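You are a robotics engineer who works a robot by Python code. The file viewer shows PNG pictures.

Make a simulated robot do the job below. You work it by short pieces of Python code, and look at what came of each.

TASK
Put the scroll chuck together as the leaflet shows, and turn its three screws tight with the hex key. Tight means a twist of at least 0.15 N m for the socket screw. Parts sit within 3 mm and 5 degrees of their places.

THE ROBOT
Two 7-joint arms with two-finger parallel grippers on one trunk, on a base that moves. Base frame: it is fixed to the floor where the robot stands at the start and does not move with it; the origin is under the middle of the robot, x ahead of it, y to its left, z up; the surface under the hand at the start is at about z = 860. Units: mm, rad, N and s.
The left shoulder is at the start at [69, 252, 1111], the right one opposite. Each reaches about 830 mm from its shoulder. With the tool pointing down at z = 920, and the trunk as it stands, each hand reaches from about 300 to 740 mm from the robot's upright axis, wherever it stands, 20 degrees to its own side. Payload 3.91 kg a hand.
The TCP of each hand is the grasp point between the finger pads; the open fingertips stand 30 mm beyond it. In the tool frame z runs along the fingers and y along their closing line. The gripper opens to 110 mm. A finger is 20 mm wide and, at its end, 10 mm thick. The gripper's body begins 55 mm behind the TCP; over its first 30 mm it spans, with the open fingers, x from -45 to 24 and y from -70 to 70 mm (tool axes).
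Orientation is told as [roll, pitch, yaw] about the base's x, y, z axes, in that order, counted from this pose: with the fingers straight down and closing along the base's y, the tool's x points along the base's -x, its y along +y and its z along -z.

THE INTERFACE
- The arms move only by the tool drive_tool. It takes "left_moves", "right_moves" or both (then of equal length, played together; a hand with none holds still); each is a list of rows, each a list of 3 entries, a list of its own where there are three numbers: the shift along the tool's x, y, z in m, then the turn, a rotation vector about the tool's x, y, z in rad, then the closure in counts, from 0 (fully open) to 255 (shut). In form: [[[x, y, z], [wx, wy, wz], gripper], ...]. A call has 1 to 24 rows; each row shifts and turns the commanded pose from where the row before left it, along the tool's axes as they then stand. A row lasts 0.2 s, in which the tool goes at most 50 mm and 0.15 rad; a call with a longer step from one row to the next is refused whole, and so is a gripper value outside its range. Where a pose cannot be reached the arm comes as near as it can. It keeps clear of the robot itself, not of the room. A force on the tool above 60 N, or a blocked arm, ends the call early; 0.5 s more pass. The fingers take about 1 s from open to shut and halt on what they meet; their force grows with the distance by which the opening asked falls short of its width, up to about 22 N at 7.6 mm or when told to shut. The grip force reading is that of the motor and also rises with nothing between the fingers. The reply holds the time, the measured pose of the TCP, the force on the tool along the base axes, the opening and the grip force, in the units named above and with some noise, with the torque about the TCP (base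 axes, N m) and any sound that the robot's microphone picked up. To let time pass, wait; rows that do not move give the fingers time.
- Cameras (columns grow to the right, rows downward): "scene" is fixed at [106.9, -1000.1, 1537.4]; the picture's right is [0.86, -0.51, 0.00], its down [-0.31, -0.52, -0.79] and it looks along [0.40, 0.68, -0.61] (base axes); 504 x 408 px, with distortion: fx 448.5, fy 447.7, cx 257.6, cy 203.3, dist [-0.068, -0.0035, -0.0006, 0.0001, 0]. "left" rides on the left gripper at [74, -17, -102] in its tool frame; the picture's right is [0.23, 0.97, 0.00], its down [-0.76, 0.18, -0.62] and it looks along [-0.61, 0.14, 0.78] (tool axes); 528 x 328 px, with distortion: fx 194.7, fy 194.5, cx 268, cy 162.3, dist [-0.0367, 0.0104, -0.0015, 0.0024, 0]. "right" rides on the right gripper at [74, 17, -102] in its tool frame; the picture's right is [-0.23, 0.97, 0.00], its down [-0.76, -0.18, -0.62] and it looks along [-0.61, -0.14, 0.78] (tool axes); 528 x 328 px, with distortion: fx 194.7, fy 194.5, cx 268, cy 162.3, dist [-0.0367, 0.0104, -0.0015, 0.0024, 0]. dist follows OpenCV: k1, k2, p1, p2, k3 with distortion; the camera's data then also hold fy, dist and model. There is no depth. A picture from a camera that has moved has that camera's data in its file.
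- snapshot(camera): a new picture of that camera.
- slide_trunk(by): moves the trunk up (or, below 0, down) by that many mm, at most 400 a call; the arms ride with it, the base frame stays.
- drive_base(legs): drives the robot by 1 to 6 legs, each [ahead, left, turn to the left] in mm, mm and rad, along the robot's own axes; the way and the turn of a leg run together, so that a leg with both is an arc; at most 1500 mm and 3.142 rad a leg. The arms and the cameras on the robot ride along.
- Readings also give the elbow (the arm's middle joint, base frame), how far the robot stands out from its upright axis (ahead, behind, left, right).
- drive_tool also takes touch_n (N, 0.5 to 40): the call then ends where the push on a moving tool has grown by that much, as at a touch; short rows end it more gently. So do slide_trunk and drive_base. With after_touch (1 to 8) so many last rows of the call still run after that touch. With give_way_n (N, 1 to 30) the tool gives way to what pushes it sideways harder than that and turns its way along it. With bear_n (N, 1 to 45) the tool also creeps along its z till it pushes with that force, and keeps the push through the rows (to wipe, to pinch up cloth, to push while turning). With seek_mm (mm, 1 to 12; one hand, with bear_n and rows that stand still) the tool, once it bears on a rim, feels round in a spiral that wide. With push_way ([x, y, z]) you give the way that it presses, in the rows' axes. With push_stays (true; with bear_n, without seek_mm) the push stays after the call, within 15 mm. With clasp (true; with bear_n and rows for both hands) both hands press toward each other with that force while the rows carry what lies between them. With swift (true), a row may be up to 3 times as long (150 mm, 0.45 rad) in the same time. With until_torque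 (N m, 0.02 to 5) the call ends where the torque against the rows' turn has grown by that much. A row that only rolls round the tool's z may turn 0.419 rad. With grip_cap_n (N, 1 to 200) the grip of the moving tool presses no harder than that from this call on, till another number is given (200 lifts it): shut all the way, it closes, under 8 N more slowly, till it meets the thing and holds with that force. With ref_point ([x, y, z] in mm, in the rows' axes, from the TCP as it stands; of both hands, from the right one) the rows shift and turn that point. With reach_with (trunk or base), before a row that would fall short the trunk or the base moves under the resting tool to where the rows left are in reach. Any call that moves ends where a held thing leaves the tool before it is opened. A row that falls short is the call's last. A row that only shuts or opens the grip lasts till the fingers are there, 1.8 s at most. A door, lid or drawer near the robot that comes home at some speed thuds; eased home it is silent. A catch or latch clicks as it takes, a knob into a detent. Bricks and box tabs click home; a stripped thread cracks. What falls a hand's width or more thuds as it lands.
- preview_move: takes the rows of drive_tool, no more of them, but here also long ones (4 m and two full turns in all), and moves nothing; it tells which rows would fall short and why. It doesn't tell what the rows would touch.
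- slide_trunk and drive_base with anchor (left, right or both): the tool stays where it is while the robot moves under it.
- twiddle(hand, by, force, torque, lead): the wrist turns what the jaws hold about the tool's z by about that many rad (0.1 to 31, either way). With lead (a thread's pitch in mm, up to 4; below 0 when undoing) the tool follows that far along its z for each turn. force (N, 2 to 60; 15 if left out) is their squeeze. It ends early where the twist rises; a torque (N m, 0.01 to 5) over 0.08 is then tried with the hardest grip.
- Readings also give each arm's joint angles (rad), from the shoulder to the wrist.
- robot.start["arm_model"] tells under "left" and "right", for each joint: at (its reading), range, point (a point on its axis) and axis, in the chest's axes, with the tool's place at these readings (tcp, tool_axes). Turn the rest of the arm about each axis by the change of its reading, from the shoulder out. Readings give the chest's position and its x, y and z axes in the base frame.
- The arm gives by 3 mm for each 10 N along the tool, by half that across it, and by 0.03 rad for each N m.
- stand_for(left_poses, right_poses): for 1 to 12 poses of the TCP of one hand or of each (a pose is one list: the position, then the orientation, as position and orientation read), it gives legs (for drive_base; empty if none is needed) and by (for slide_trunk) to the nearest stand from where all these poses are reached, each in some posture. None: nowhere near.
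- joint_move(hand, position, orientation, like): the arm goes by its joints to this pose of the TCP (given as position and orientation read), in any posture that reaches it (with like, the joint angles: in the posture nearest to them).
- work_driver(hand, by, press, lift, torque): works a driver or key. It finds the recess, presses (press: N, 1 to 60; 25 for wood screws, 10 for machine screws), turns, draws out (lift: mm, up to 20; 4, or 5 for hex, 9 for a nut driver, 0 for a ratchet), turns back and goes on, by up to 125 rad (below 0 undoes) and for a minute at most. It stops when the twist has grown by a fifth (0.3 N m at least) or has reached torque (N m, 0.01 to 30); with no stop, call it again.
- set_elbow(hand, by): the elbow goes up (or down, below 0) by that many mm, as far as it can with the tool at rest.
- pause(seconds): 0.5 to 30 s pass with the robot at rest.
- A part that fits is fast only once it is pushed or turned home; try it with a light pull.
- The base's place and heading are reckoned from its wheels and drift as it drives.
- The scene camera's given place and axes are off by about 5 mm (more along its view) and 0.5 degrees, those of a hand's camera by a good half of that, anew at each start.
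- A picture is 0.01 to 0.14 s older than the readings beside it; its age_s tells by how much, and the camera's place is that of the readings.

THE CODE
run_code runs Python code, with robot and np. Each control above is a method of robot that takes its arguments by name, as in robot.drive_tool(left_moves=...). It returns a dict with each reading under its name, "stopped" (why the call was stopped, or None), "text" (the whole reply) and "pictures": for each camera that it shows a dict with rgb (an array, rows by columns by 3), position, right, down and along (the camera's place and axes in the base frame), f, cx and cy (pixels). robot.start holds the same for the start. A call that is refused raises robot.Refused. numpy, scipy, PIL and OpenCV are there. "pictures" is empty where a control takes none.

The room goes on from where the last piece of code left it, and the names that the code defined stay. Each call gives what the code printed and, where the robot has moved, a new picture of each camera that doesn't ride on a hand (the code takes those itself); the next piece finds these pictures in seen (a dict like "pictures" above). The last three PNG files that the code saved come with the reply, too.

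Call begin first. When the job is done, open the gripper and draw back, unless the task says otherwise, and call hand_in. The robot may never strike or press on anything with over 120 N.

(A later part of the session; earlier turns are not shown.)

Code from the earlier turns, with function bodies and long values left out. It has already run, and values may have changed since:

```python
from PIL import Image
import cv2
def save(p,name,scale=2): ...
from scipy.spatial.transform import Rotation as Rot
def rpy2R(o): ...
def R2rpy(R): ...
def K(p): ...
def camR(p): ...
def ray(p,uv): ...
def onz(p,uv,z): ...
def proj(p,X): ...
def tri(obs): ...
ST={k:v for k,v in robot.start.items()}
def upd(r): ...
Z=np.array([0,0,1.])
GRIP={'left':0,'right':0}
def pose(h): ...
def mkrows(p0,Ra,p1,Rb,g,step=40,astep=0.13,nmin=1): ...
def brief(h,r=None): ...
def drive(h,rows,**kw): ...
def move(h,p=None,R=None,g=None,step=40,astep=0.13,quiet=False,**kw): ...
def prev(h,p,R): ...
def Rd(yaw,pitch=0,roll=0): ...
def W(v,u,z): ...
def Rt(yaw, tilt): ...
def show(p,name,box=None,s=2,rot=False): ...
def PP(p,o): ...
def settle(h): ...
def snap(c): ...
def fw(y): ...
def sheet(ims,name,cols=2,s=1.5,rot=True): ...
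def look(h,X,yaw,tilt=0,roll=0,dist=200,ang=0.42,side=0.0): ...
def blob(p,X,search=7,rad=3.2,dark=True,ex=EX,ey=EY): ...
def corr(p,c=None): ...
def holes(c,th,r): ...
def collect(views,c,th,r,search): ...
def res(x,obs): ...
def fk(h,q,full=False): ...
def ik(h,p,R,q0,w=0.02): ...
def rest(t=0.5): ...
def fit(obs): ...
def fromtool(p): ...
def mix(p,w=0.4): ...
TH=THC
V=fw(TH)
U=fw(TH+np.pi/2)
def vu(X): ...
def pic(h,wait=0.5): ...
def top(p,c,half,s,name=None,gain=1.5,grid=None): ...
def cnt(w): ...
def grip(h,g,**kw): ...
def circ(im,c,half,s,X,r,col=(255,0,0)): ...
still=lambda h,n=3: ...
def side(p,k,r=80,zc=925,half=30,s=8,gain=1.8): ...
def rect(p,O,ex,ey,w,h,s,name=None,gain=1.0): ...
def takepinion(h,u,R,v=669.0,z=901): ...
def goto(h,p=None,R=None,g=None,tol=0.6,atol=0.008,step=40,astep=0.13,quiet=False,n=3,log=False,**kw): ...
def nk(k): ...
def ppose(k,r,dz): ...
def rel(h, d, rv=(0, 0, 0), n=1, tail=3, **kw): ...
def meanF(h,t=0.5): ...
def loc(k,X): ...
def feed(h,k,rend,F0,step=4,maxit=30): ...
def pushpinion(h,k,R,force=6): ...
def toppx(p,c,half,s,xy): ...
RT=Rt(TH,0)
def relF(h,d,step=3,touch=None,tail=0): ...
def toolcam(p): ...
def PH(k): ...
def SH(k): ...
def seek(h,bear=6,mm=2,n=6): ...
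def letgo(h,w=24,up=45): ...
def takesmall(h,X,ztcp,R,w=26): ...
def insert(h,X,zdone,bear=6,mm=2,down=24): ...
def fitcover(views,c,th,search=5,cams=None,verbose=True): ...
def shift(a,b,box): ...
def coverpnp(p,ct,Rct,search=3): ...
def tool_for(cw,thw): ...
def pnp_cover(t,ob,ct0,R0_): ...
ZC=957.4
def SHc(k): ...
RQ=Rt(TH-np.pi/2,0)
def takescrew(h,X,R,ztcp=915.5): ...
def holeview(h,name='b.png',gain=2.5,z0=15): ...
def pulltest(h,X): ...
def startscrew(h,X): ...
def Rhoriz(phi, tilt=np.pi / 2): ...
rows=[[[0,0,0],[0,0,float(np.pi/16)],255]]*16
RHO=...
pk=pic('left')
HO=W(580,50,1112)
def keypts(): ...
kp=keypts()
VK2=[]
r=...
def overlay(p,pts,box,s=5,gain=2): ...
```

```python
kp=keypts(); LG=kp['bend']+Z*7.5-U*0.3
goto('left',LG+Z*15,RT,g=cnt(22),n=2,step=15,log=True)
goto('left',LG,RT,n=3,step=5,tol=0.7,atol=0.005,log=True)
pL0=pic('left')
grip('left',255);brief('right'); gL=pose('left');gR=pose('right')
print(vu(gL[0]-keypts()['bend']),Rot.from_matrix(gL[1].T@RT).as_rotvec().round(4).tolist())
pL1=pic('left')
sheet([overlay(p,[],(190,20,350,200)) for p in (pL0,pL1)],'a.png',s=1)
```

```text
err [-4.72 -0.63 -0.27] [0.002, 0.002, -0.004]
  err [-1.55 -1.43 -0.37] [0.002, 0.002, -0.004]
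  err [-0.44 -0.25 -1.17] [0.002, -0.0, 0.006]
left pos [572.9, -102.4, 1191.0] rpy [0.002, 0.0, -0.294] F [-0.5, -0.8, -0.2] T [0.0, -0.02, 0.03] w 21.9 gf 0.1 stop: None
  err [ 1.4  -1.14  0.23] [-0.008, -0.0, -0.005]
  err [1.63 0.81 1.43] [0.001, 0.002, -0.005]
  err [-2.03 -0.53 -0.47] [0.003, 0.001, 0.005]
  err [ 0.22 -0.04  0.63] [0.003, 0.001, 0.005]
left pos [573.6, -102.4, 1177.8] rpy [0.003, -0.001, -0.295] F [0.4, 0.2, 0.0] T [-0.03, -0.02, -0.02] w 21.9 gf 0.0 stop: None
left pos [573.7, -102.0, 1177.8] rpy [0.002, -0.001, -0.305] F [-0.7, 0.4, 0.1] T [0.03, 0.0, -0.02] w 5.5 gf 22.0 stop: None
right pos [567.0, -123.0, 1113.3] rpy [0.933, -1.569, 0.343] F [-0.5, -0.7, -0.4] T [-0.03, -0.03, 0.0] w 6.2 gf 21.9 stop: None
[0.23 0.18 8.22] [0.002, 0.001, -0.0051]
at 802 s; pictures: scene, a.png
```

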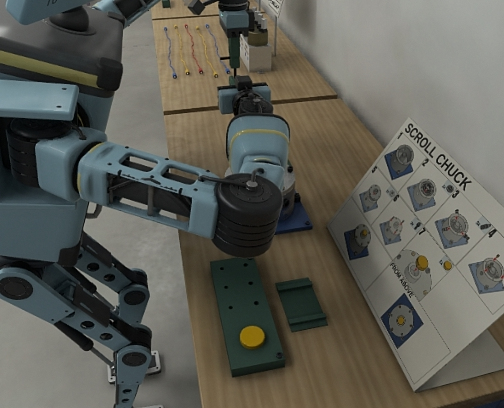

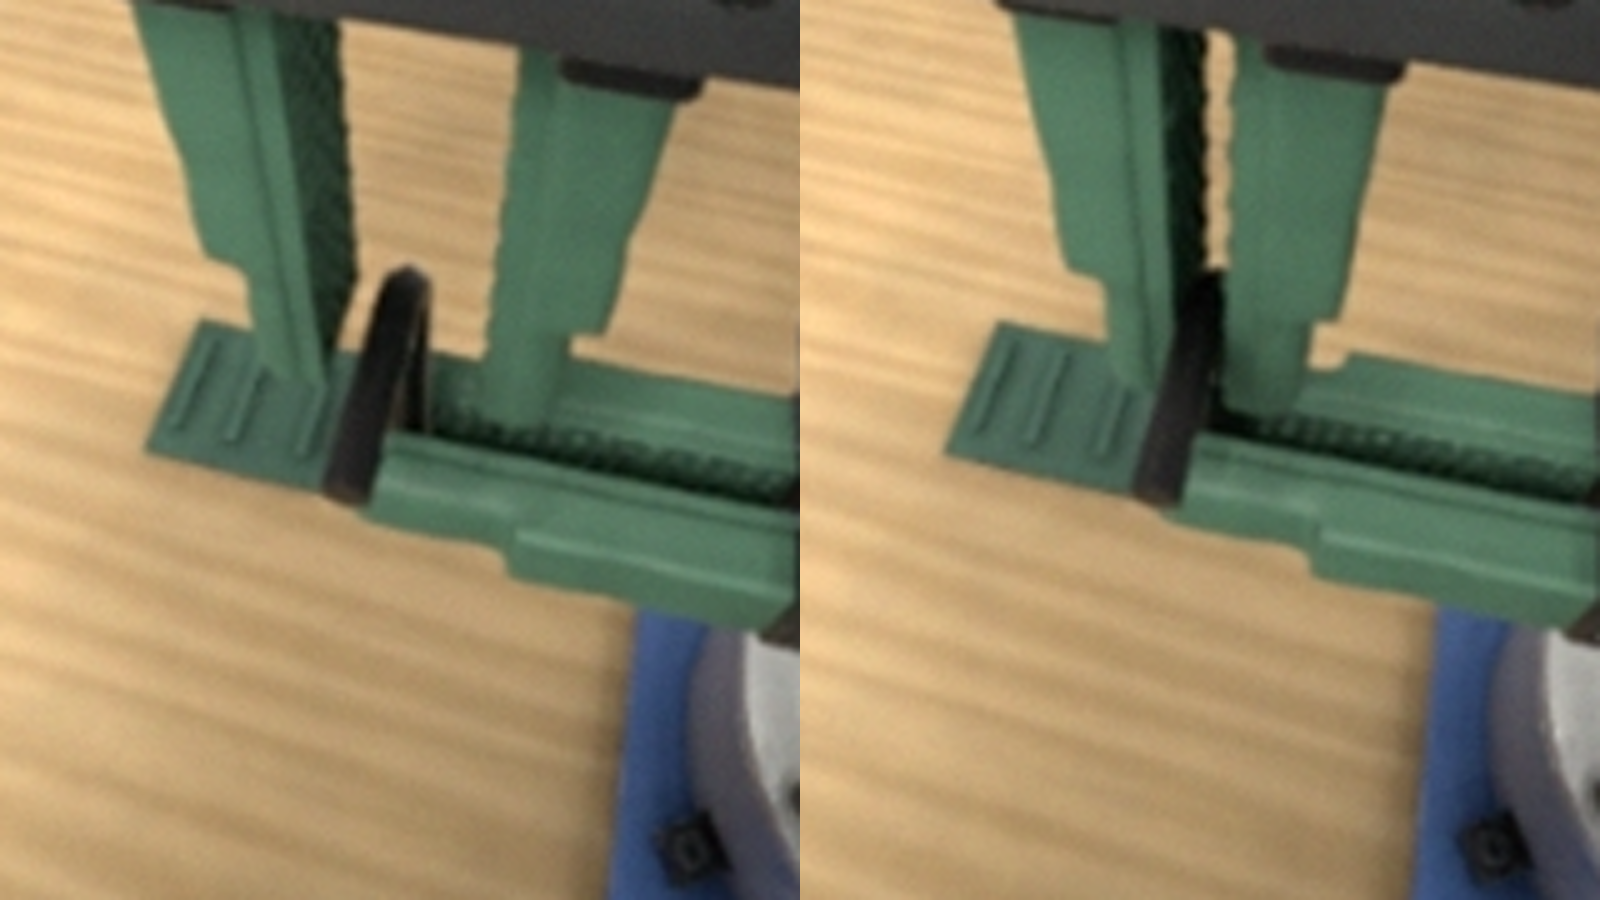

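```python
grip('right',cnt(40))
rel('right',-U*55,n=4,tail=0)
pr=pic('right');pl=pic('left',0)
TIP=np.array([0.2,0,101.1])
pL,RL=pose('left')
pts=[pL+RL@TIP,pL+RL@np.array([0,0,8.2]),pL+RL@np.array([0,0,50])]
a=overlay(pr,pts,(190,20,350,200));b=overlay(pl,pts,(190,20,350,200))
sheet([a,b],'a.png',s=1,rot=False);show(pr,'b.png',s=2)
```

```text
right pos [567.0, -123.0, 1113.3] rpy [0.913, -1.569, 0.365] F [-0.3, -0.1, -0.2] T [0.04, -0.01, -0.02] w 40.0 gf 0.1 stop: None
at 805 s; pictures: scene, a.png, b.png
```

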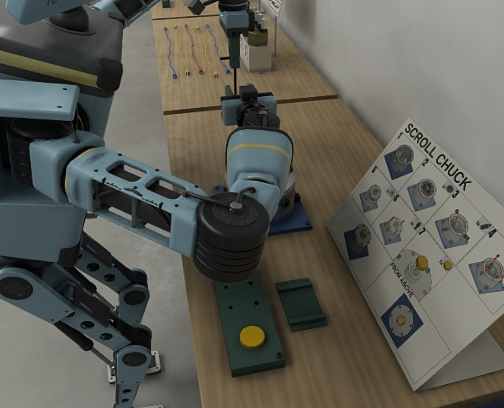

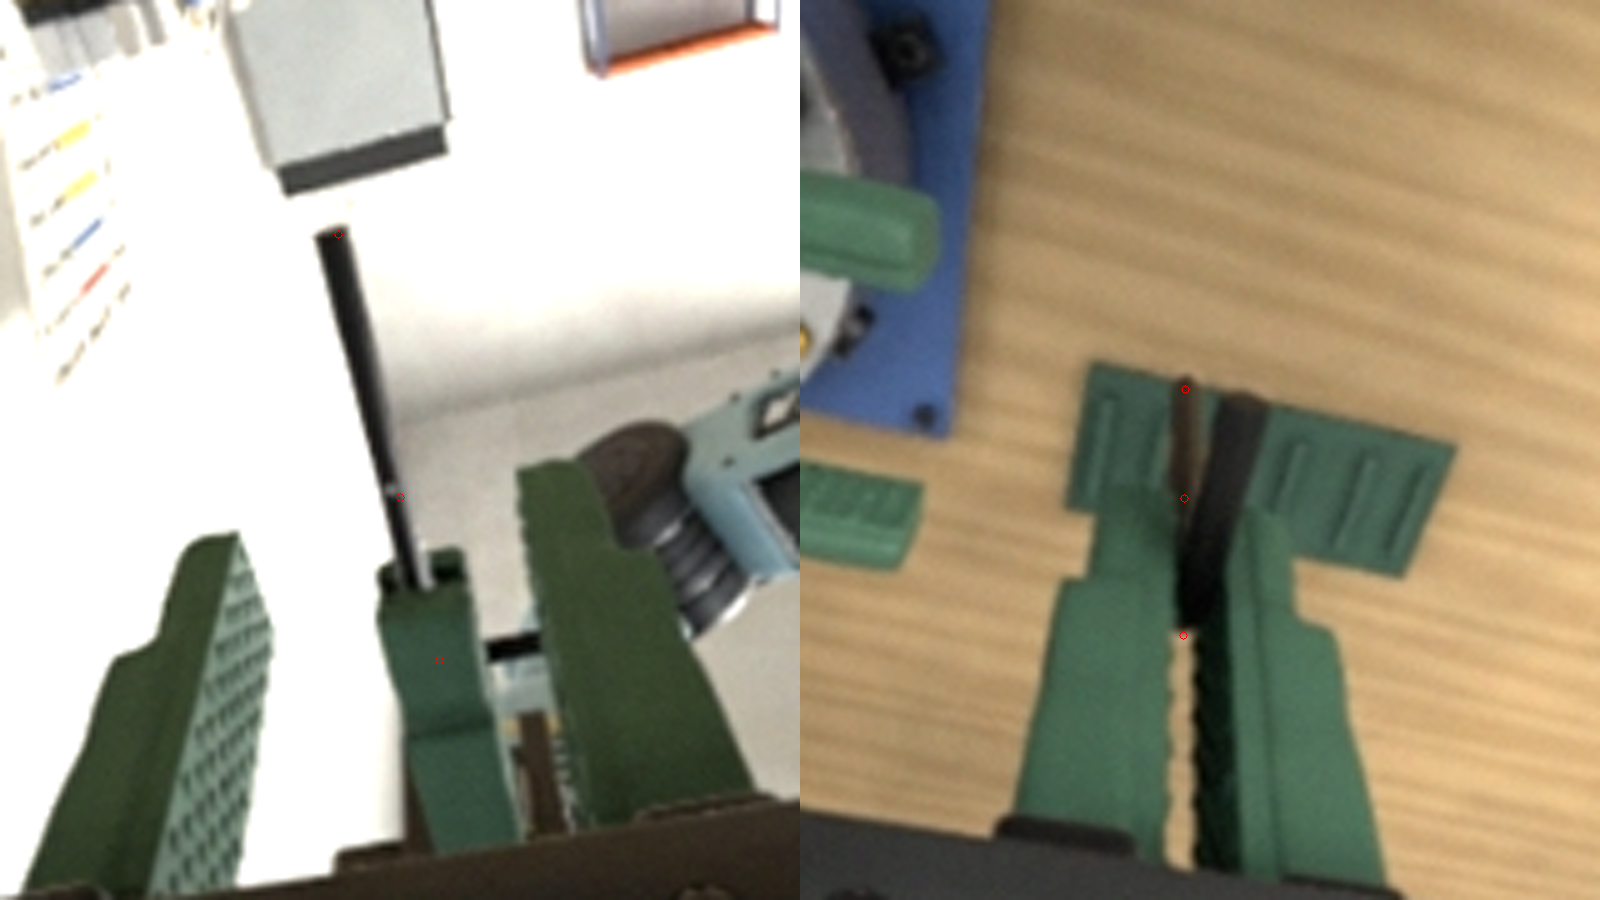

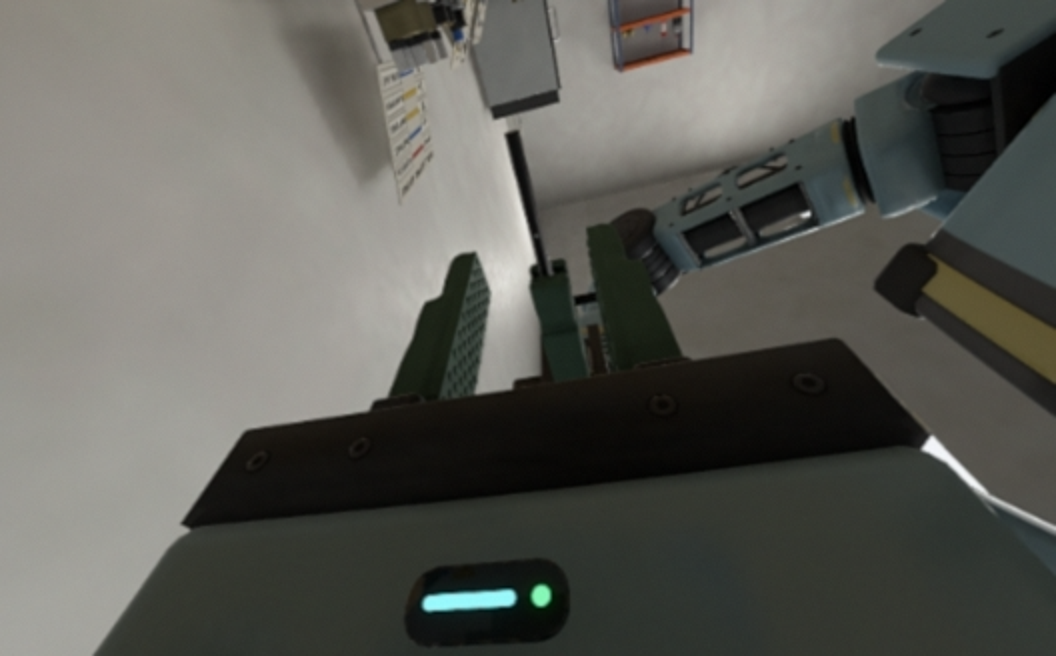

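```python
move('left',W(578,130,1180),RT)
move('right',W(580,-20,1135),RHO)
rows=[[[0,0,0],[0,0,float(-np.pi/16)],GRIP['right']]]*16
r=robot.preview_move(right_moves=rows);print(r['text'])
drive('right',rows)
r=prev('right',W(560,-260,1130),RQ)
move('right',W(560,-260,1130),RQ,step=25,astep=0.1)
move('right',W(520,-450,1080),RQ);print(ST['right_joint angles'])
def SHead(k): return np.r_[SH(k)[:2],ZC+10.2]-V*0.3
def overkey(k,dz,R=RT): return SHead(k)+Z*dz-R@TIP
move('left',overkey(1,50),RT)
goto('left',overkey(1,7),RT,n=2,step=10,log=True);print(ST['left_joint angles'])
def keyview(name='b.png',gain=2.5):
    p=pic('left'); t=toolcam(p); z0=80
    im=rect(t,np.array([0,20,float(z0)]),np.array([0,-1.,0]),np.array([0,0,1.]),40,60,12,None,gain).copy()
    for z in range(z0+5,z0+60,5): cv2.line(im,(0,(z-z0)*12),(12,(z-z0)*12),(255,0,0),1);cv2.putText(im,str(z),(14,(z-z0)*12+4),0,0.4,(255,255,0),1)
    cv2.line(im,(240,0),(240,720),(255,0,0),1)
    q=proj(t,[0,0,105.])[0].astype(int)
    b=Image.fromarray(np.clip(p['rgb']*float(gain),0,255).astype('u1')).crop((q[0]-24,q[1]-24,q[0]+24,q[1]+24)).resize((720,720),Image.BICUBIC).rotate(180)
    out=Image.new('RGB',(1200,720));out.paste(Image.fromarray(im),(0,0));out.paste(b,(480,0));out.save(name)
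    return p
keyview();
```

```text
left pos [589.3, -47.0, 1178.5] rpy [-0.001, 0.003, -0.292] F [0.0, -0.1, -0.4] T [-0.01, 0.02, 0.01] w 5.5 gf 22.0 stop: None
right pos [547.6, -187.8, 1135.3] rpy [0.786, -1.568, 0.485] F [-1.0, -0.5, 0.4] T [0.01, 0.0, 0.0] w 40.0 gf 0.1 stop: None
every row is in reach
every row is in reach
right pos [459.8, -411.3, 1127.1] rpy [-0.005, 0.004, -1.874] F [0.7, 0.5, 0.3] T [0.01, -0.02, -0.01] w 40.0 gf 0.1 stop: None
right pos [362.1, -585.7, 1082.2] rpy [0.0, -0.001, -1.865] F [-0.2, -0.2, 0.8] T [0.02, 0.0, 0.05] w 40.0 gf 0.0 stop: None
[2.059, 1.494, -1.353, 2.112, -1.403, 1.831, -0.937]
left pos [523.4, -213.6, 1117.9] rpy [-0.003, -0.001, -0.302] F [0.5, 0.9, -0.9] T [-0.03, 0.01, 0.0] w 5.5 gf 21.9 stop: None
  err [ 2.57  1.59 -0.7 ] [-0.001, 0.001, -0.002]
  err [-0.17  0.95  1.3 ] [-0.001, 0.001, -0.002]
  err [-0.31  0.39  0.4 ] [-0.001, 0.001, -0.002]
left pos [523.6, -211.7, 1076.1] rpy [-0.001, -0.001, -0.302] F [0.8, 0.6, 0.3] T [0.01, 0.0, 0.02] w 5.5 gf 22.0 stop: None
[2.316, 0.18, -1.679, 1.756, 1.904, -1.468, 1.541]
at 822 s; pictures: scene, b.png
```

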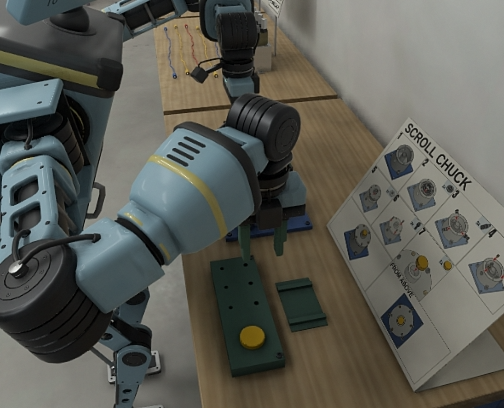

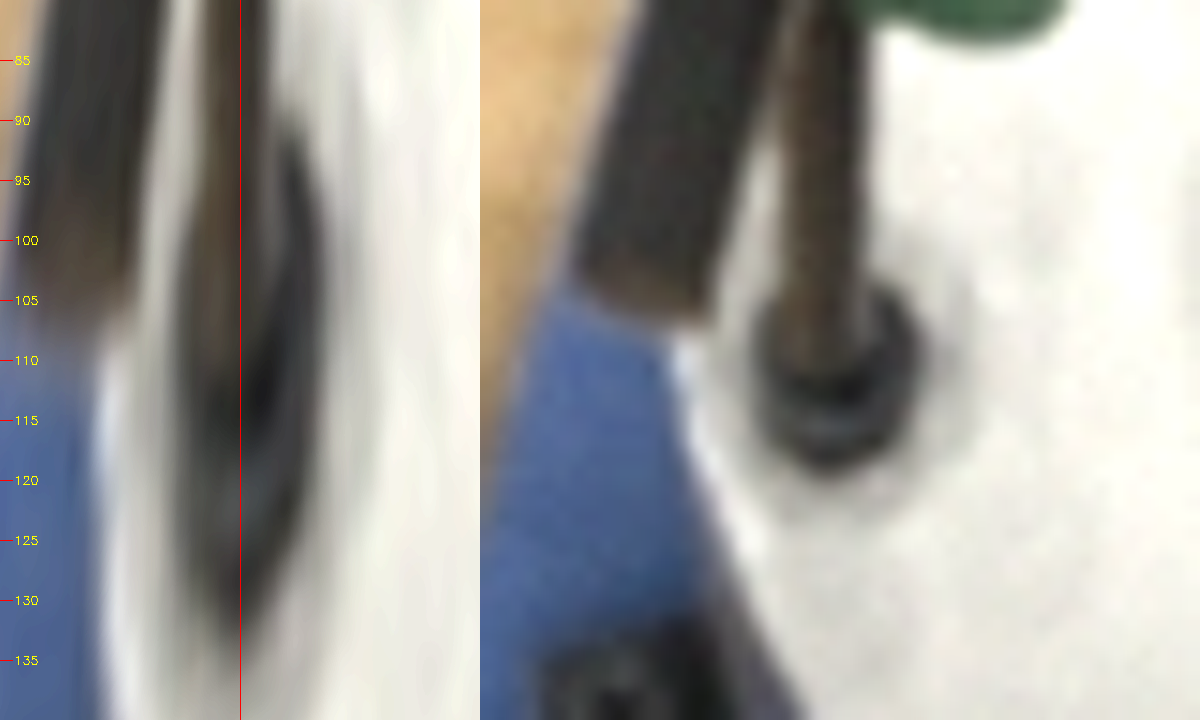

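```python
rel('left',-U*0.7,tail=1)
def drv(by,torque=0.25,press=10):
    r=upd(robot.work_driver(hand='left',by=by,press=press,lift=5,torque=torque))
    print('\n'.join(l for l in r['text'].split('\n') if not l.startswith(('right_','chest','stands','trunk','robot x')))); return r
r=drv(20)
p_,R_=pose('left');print('tip',vu(p_+R_@TIP-SHead(1)))
keyview();
```

```text
time_s: 877.9
left_position: [525.3, -213.4, 1073.6]
left_orientation: [0.006, -0.002, 2.087]
left_wrist_force: [-0.8, 0.3, 0.0]
left_torque: [0.02, 0.02, 0.0]
left_gripper_width: 5.5
left_grip_force: 21.8
left_joint angles: [2.004, 0.162, -1.354, 1.747, 1.655, -1.78, -2.295]
left_elbow: [592.3, 82.5, 1196.7]
turned: 10.716
tip [ 1.6  -1.18  4.9 ]
at 878 s; pictures: scene, b.png
```

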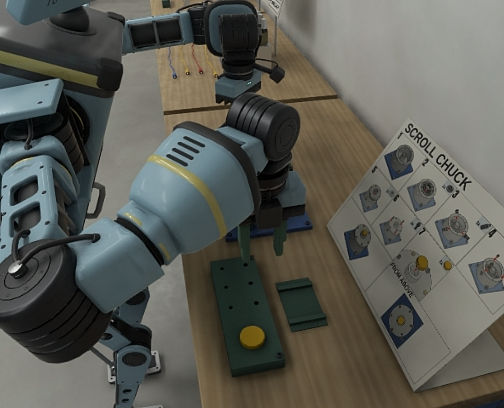

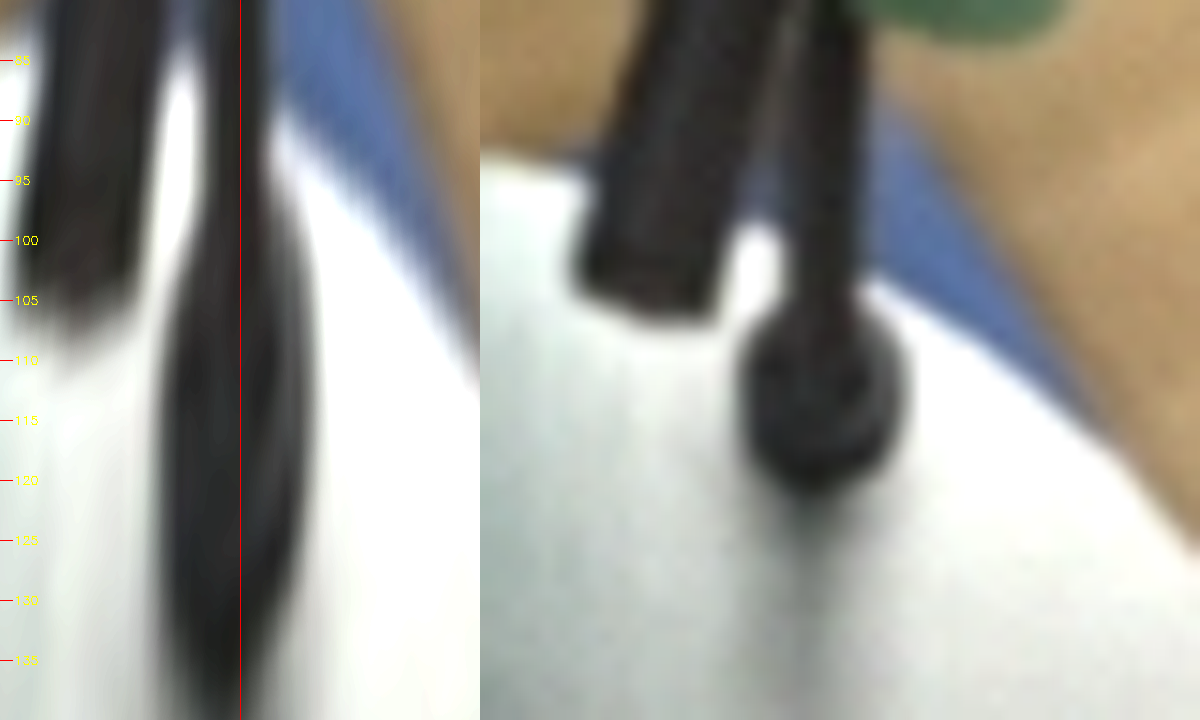

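```python
def square(k,dz=5,n=1):
    p_,R_=pose('left'); yaw=R2rpy(R_)[2]; R=Rt(yaw,0)
    goto('left',overkey(k,dz,R),R,n=n,step=5,tol=0.8)
    p_,R_=pose('left');print('tip',vu(p_+R_@TIP-SHead(k)))
square(1,4)
keyview('a.png')
r=drv(20)
p_,R_=pose('left');print('tip',vu(p_+R_@TIP-SHead(1)))
keyview();
```

```text
left pos [524.1, -211.5, 1073.9] rpy [0.0, 0.005, 2.087] F [0.7, 0.4, -0.4] T [0.04, -0.05, -0.02] w 5.5 gf 22.0 stop: None
tip [0.83 0.24 5.2 ]
time_s: 949.3
left_position: [524.2, -212.8, 1066.9]
left_orientation: [-0.004, 0.009, 2.087]
left_wrist_force: [-0.2, -0.5, -1.0]
left_torque: [-0.02, 0.02, -0.01]
left_gripper_width: 5.5
left_grip_force: 22.1
left_joint angles: [1.96, 0.155, -1.312, 1.768, 1.6, -1.819, -2.283]
left_elbow: [595.5, 79.5, 1180.1]
turned: 2.81
tip [ 1.88 -0.95 -1.79]
at 950 s; pictures: scene, a.png, b.png
```

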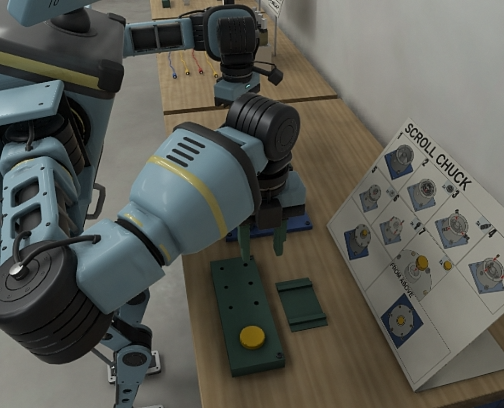

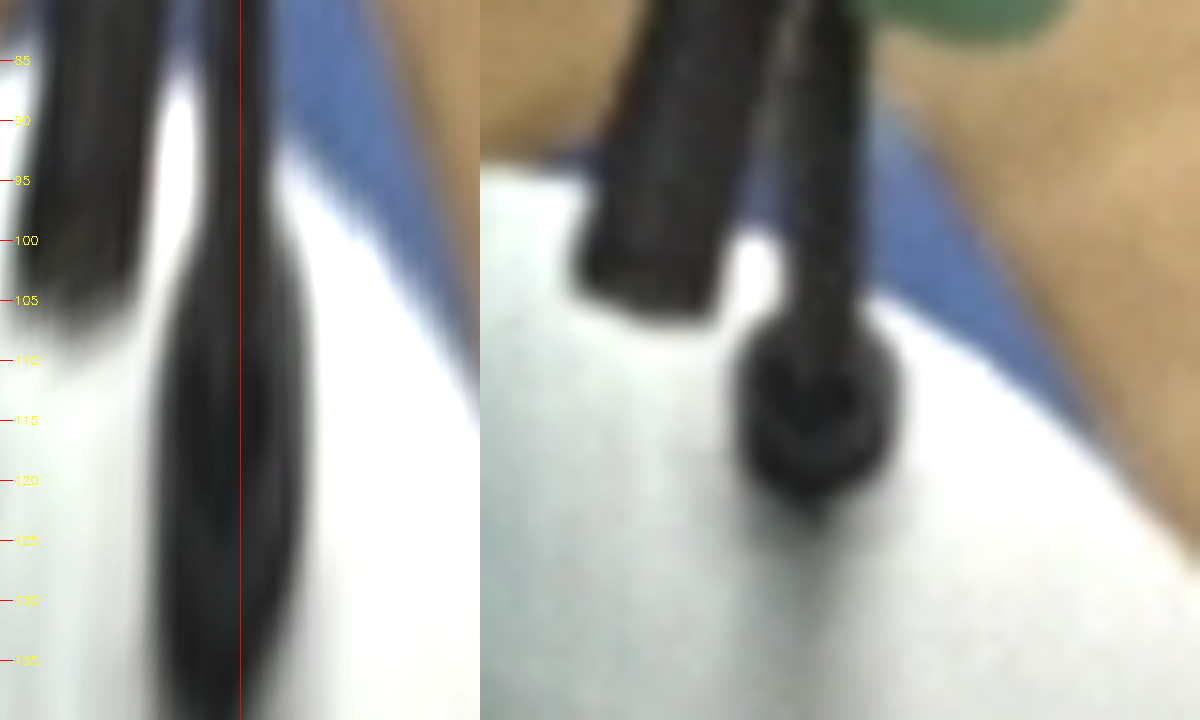

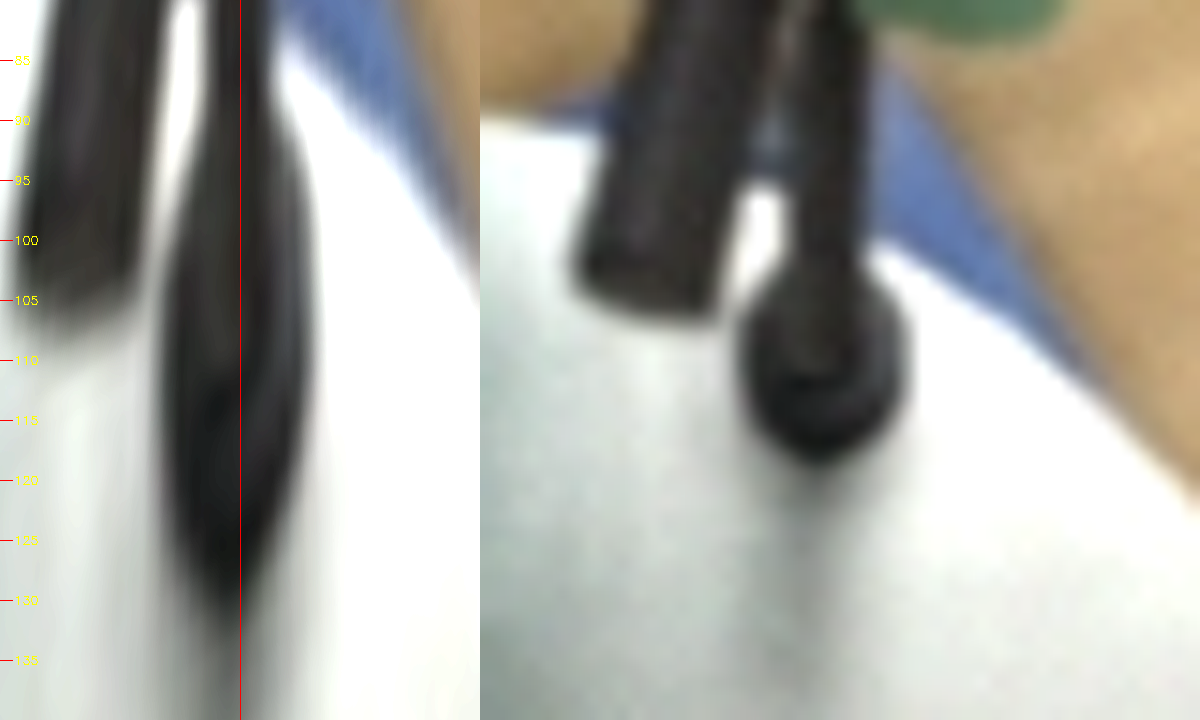

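```python
print({k:v for k,v in r.items() if not k.startswith(('left_','right_')) and k not in('text','pictures')})
def tipd(k):
    p_,R_=pose('left'); return vu(p_+R_@TIP-SHead(k))
def roll(a,per=0.1,**kw):
    n=int(np.ceil(abs(a)/per)); rows=[[[0,0,0],[0,0,float(a/n)],255]]*n
    for i in range(0,n,24):
        r=drive('left',rows[i:i+24],**kw)
        if r['stopped']: break
    return r
def st(k,tag=''):
    print(tag,'tip',tipd(k),'q7',ST['left_joint angles'][6],'rpy',ST['left_orientation'],'F',ST['left_wrist_force'],'T',ST['left_torque'],'w',ST['left_gripper_width'],ST['stopped'] or '')
rel('left',Z*5,tail=0)
roll(-4.4,0.3); st(1,'wound')
p_,R_=pose('left'); R=Rt(R2rpy(R_)[2],0)
goto('left',overkey(1,2,R)+V*0.7-U*0.5,R,n=2,tol=0.7); st(1)
keyview('a.png')
drive('left',still('left',8),bear_n=4); st(1,'bear')
keyview();
```

```text
{'stopped': None, 'time_s': 949.3, 'trunk travel left (down, up)': [-435.0, 80.0], 'robot x, y, heading': [144.9, -69.0, -0.3], 'stands out': [495.0, 280.0, 335.0, 649.0], 'chest position': [178.6, -79.7, 1182.7], 'chest axes': [[0.8801, -0.2737, -0.3881], [0.297, 0.9549, 0.0], [0.3706, -0.1152, 0.9216]], 'turned': 2.81}
wound tip [1.39 0.15 2.8 ] q7 2.082 rpy [-0.008, -0.008, 0.201] F [0.3, 0.5, -0.1] T [0.02, 0.02, -0.02] w 5.5 
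left pos [523.9, -213.9, 1069.6] rpy [0.002, 0.002, 0.2] F [0.6, -0.3, 0.0] T [0.0, -0.01, -0.01] w 5.5 gf 21.5 stop: None
 tip [ 0.38 -1.64  0.9 ] q7 2.068 rpy [0.002, 0.002, 0.2] F [0.6, -0.3, 0.0] T [0.0, -0.01, -0.01] w 5.5 
bear tip [ 0.8  -2.87 -1.4 ] q7 2.072 rpy [0.0, 0.002, 0.2] F [0.2, 0.4, 4.7] T [0.0, -0.03, -0.02] w 5.5
at 960 s; pictures: scene, a.png, b.png
```

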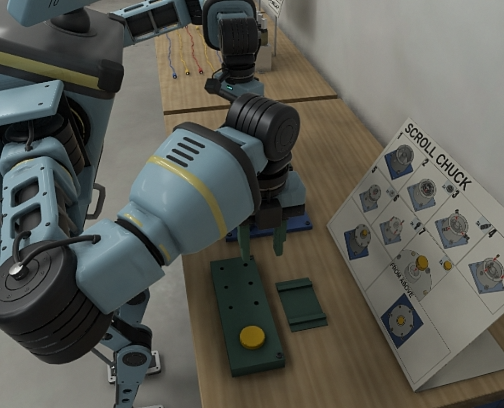

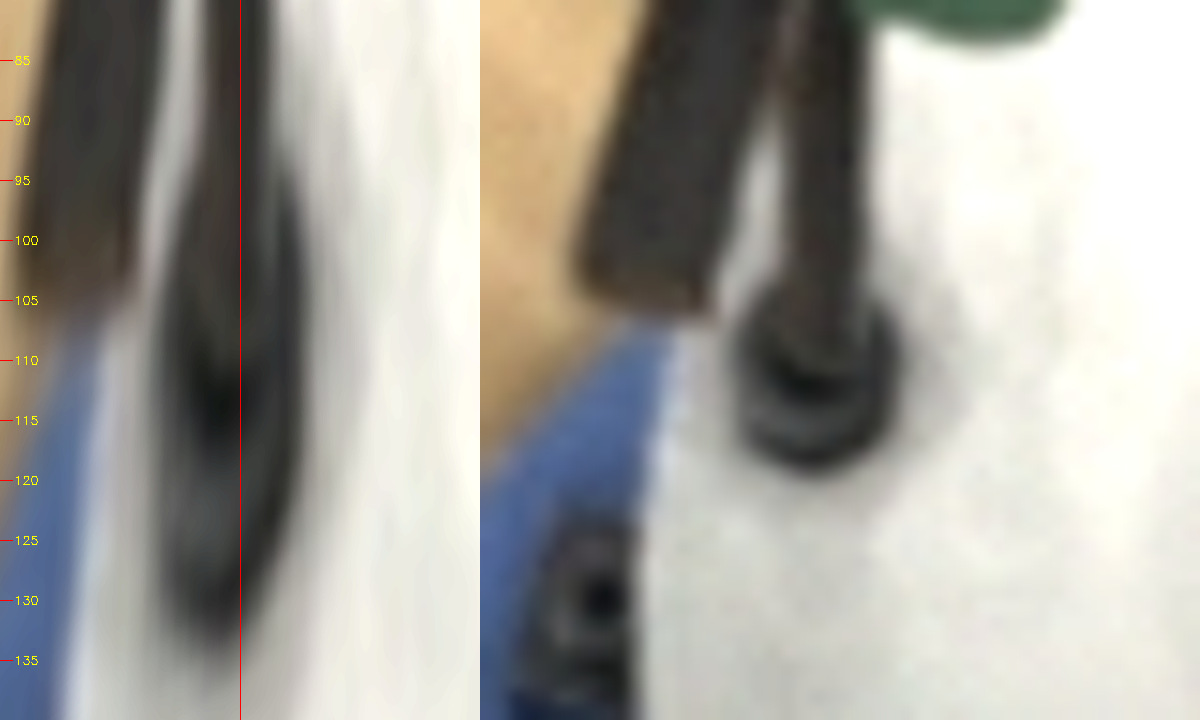

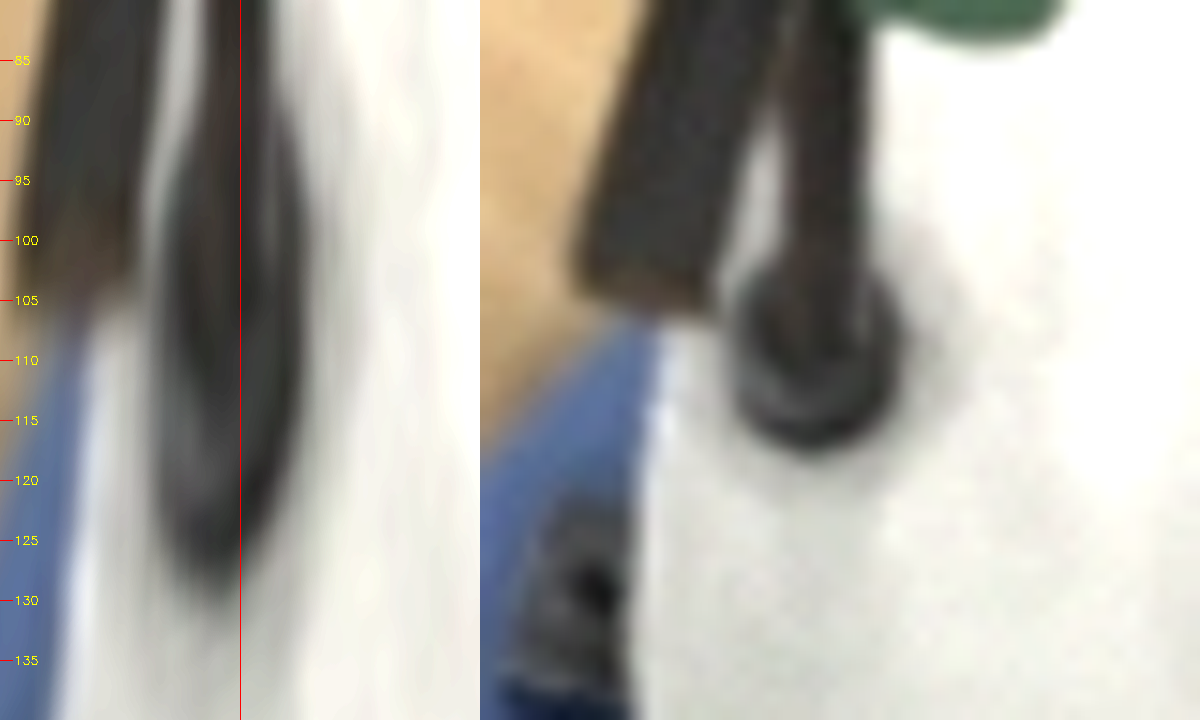

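```python
p_,R_=pose('left')
rel('left',R_@np.array([0,0.6,0]),tail=0,bear_n=4); st(1,'shift')
for i in range(4):
    r=roll(0.35,0.07,bear_n=5,until_torque=0.2); st(1,'roll')
    if r['stopped']: break
keyview();
```

```text
shift tip [ 0.76 -2.4  -1.4 ] q7 2.07 rpy [0.0, 0.004, 0.2] F [-0.4, 0.0, 2.2] T [-0.09, 0.05, -0.04] w 5.5 
roll tip [ 0.97 -0.58 -5.6 ] q7 1.738 rpy [-0.004, 0.002, -0.142] F [-0.7, -0.5, -0.5] T [0.0, 0.01, 0.1] w 5.5 
roll tip [ 1.03 -0.06 -5.6 ] q7 1.391 rpy [-0.004, 0.002, -0.492] F [-0.7, 1.2, 4.3] T [0.09, 0.05, 0.16] w 5.5 
roll tip [ 1.36  0.22 -5.7 ] q7 1.056 rpy [0.006, -0.002, -0.838] F [0.4, 2.2, 4.4] T [0.19, -0.07, 0.25] w 5.6 
roll tip [ 2.15  0.18 -5.8 ] q7 0.714 rpy [0.003, -0.005, -1.183] F [0.2, 0.2, 3.4] T [0.16, -0.15, 0.25] w 7.1
at 967 s; pictures: scene, b.png
```

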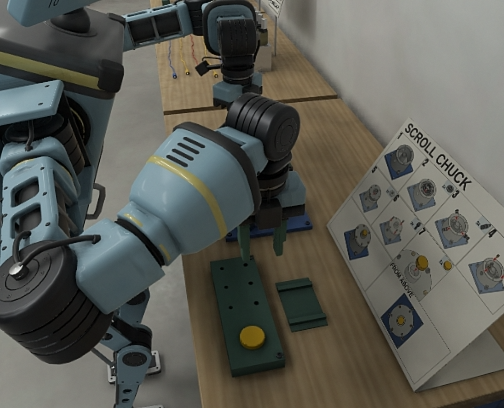

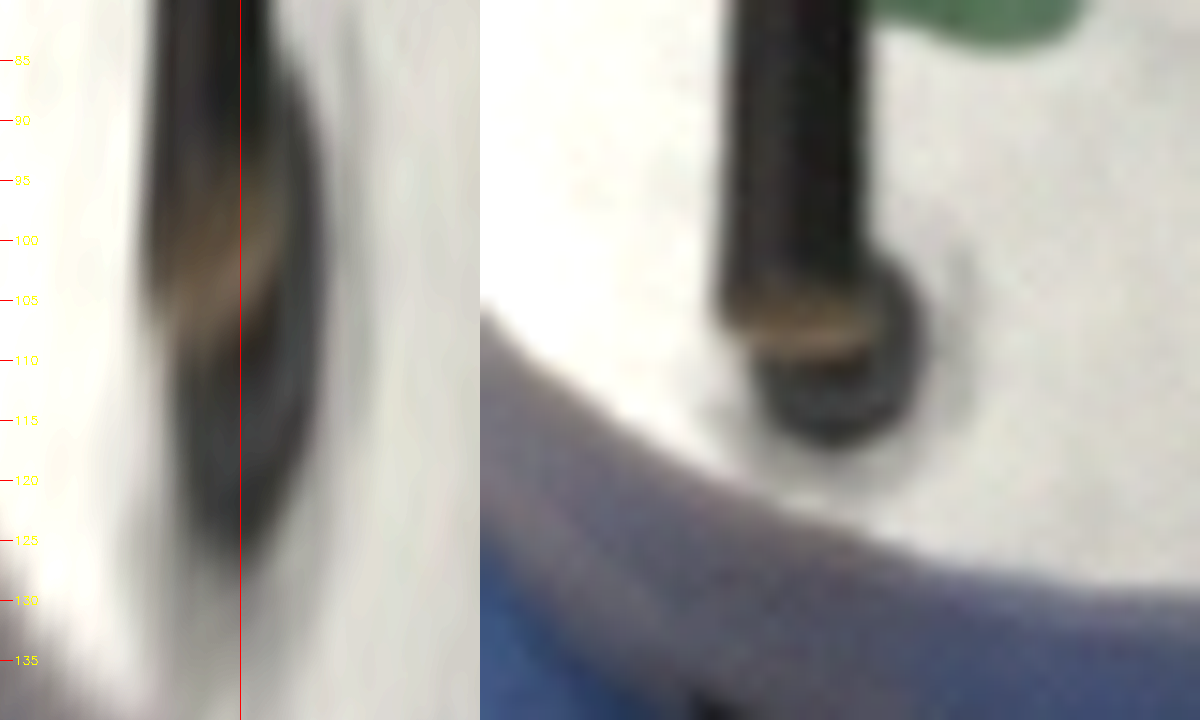

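```python
def Tz(n=4):
    T=[]
    for i in range(n): rest(0.5); T.append(ST['left_torque'][2])
    return round(float(np.mean(T)),3)
print('held twist',Tz())
def unwind(k):
    for i in range(12):
        r=roll(-0.05,0.05); rest(0.5); st(k,'back')
        if ST['left_torque'][2]<0.03 and ST['left_gripper_width']<5.9: break
unwind(1)
keyview();
```

```text
held twist 0.198
back tip [ 1.75 -0.69 -5.2 ] q7 0.756 rpy [0.008, 0.0, -1.14] F [1.4, 1.5, 4.0] T [0.11, -0.17, 0.22] w 6.3 
back tip [ 1.51 -0.83 -5.3 ] q7 0.803 rpy [0.005, -0.005, -1.094] F [0.9, -0.2, 3.5] T [0.02, -0.17, 0.16] w 6.2 
back tip [ 1.45 -0.07 -6.1 ] q7 0.848 rpy [0.004, -0.002, -1.047] F [1.9, 0.2, 4.0] T [0.04, -0.18, 0.1] w 5.2 
back tip [ 1.57 -0.6  -6.5 ] q7 0.902 rpy [0.004, -0.005, -0.996] F [2.2, -1.0, 1.9] T [-0.07, -0.16, 0.0] w 5.1
at 974 s; pictures: scene, b.png
```

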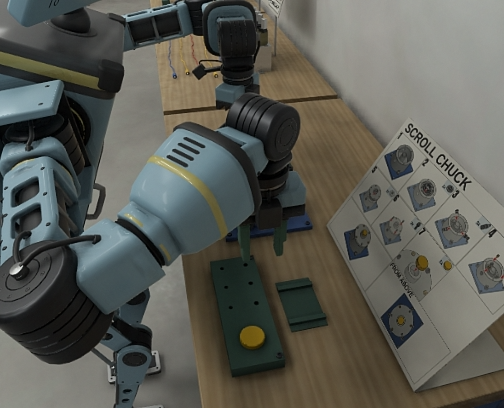

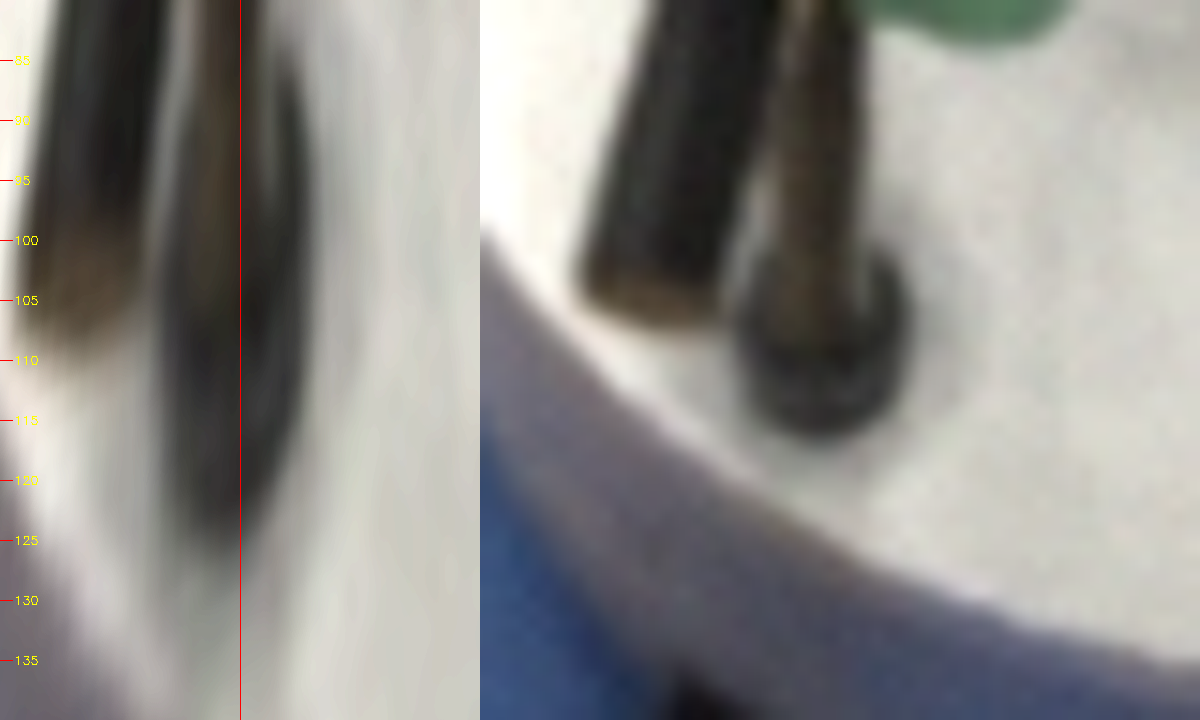

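```python
def drawout(k,up=12):
    r=relF('left',Z*up,step=1.5,touch=10); st(k,'out')
drawout(1)
rel('left',Z*25,n=2,tail=0)
q7=ST['left_joint angles'][6]; roll(-(2.2-q7),0.3)
p_,R_=pose('left'); R=Rt(R2rpy(R_)[2],0)
move('left',overkey(0,35,R),R)
goto('left',overkey(0,6,R),R,n=2,step=10,log=True);st(0)
keyview();
```

```text
out tip [ 0.52 -0.48  5.  ] q7 0.894 rpy [0.0, -0.001, -0.995] F [0.8, -0.1, -0.1] T [-0.03, 0.0, 0.0] w 5.1 
left pos [607.4, -300.1, 1103.1] rpy [-0.001, -0.001, 0.316] F [-0.1, 0.3, -0.5] T [-0.03, -0.01, -0.03] w 5.1 gf 21.6 stop: None
  err [ 1.47 -1.75 -0.6 ] [0.001, -0.001, 0.001]
  err [ 0.53 -1.1   0.1 ] [0.001, -0.001, 0.001]
  err [ 0.47 -1.22  0.  ] [0.001, -0.001, 0.001]
left pos [607.4, -303.5, 1074.7] rpy [0.001, 0.001, 0.316] F [0.2, 0.7, -0.1] T [-0.02, 0.01, 0.03] w 5.1 gf 21.8 stop: None
 tip [ 0.32 -1.2   6.  ] q7 1.82 rpy [0.001, 0.001, 0.316] F [0.2, 0.7, -0.1] T [-0.02, 0.01, 0.03] w 5.1
at 983 s; pictures: scene, b.png
```

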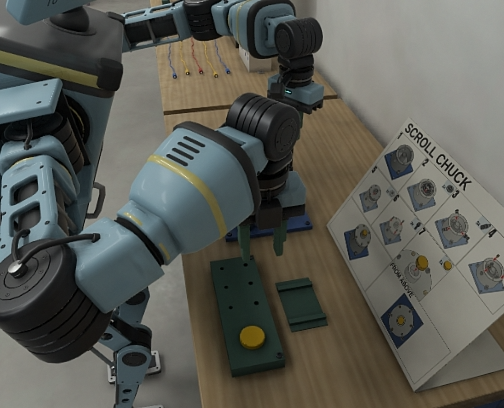

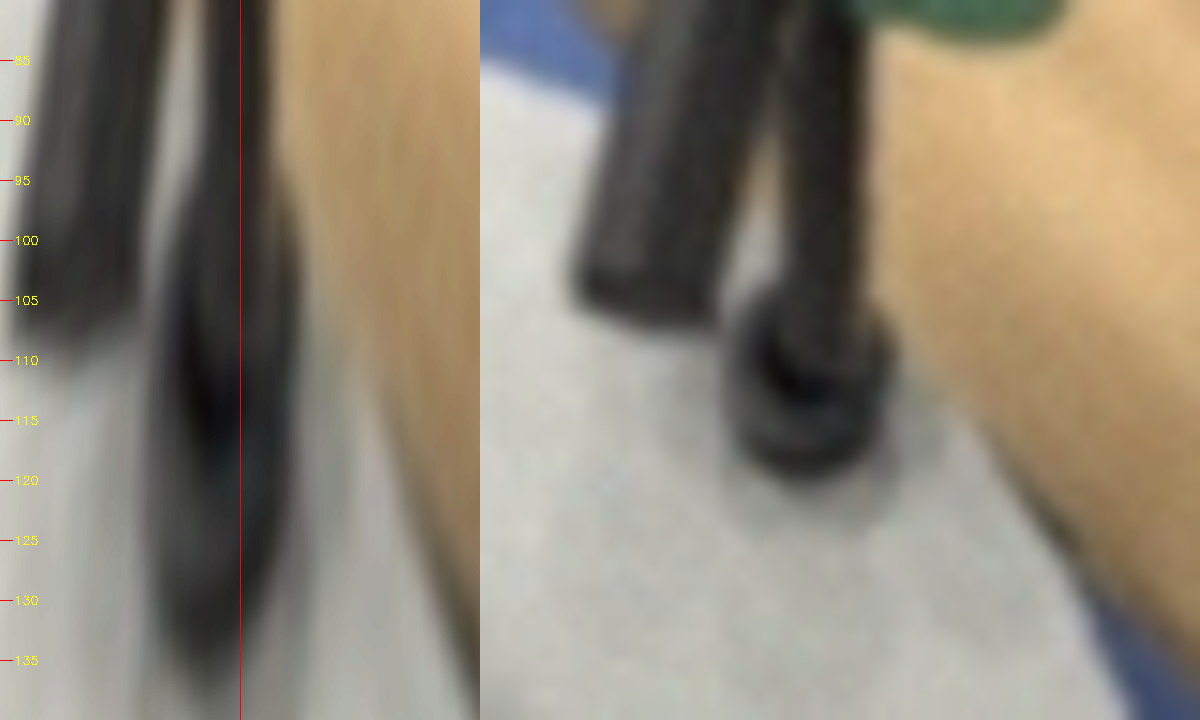

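```python
p_,R_=pose('left')
rel('left',R_@np.array([0.2,1.2,0]),tail=2);st(0)
r=drv(16,torque=0.2); st(0)
keyview();
```

```text
tip [-1.35  0.48  5.8 ] q7 1.827 rpy [0.001, 0.001, 0.316] F [0.1, 0.1, -1.2] T [0.01, 0.02, 0.04] w 5.1 
time_s: 1046.9
left_position: [604.5, -298.3, 1069.0]
left_orientation: [-0.033, 0.004, -1.125]
left_wrist_force: [-0.2, -0.4, 1.5]
left_mean force: [0.16, -0.04, 3.62]
left_torque: [0.0, 0.0, 0.02]
left_gripper_width: 5.1
left_grip_force: 22.2
left_joint angles: [1.934, -0.103, -1.243, 1.141, 1.433, -1.848, 0.4]
left_elbow: [566.3, -0.4, 1178.9]
turned: 0.0
stopped: the bit has found no recess
 tip [-6.54  1.19  0.36] q7 0.4 rpy [-0.033, 0.004, -1.125] F [-0.2, -0.4, 1.5] T [0.0, 0.0, 0.02] w 5.1 the bit has found no recess
at 1047 s; pictures: scene, b.png
```

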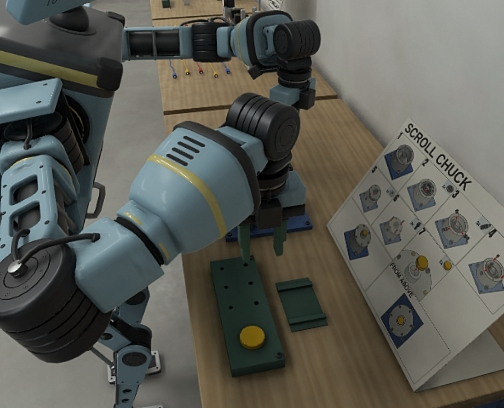

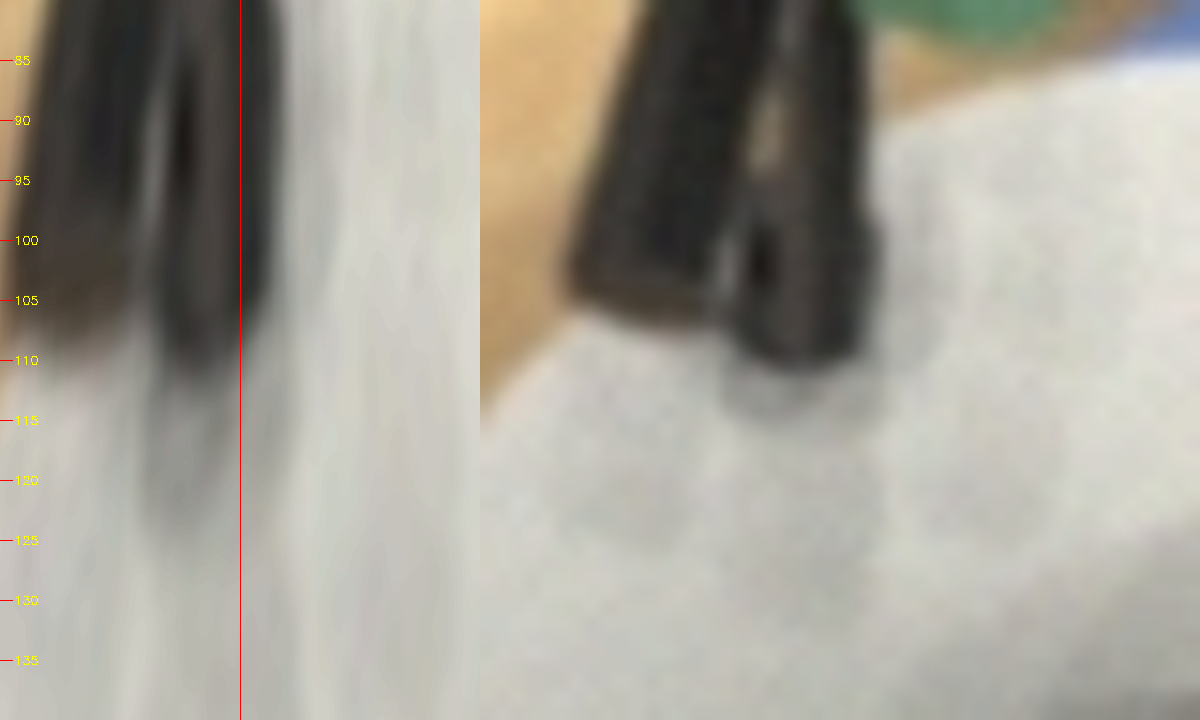

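```python
rel('left',Z*7,n=2,tail=1)
p_,R_=pose('left'); R=Rt(R2rpy(R_)[2],0)
move('left',overkey(0,7,R),R,step=3,astep=0.02)
q7=ST['left_joint angles'][6]; roll(-(2.6-q7),0.3)
p_,R_=pose('left'); R=Rt(R2rpy(R_)[2],0)
goto('left',overkey(0,3,R),R,n=2,step=5,log=True);st(0)
keyview();
```

```text
left pos [606.2, -302.8, 1074.4] rpy [0.004, 0.007, -1.124] F [1.5, 0.2, 0.1] T [-0.01, 0.0, 0.0] w 5.1 gf 21.7 stop: None
  err [-2.35  0.09  1.  ] [-0.004, -0.003, -0.001]
  err [-0.4  -0.46 -0.2 ] [-0.004, -0.003, -0.001]
  err [-0.22  0.65  0.5 ] [-0.004, -0.003, -0.001]
left pos [607.2, -301.4, 1072.2] rpy [-0.004, 0.003, 1.084] F [1.0, 0.4, -0.8] T [0.02, -0.01, -0.01] w 5.1 gf 22.1 stop: None
 tip [0.12 0.27 3.5 ] q7 2.606 rpy [-0.004, 0.003, 1.084] F [1.0, 0.4, -0.8] T [0.02, -0.01, -0.01] w 5.1
at 1055 s; pictures: scene, b.png
```

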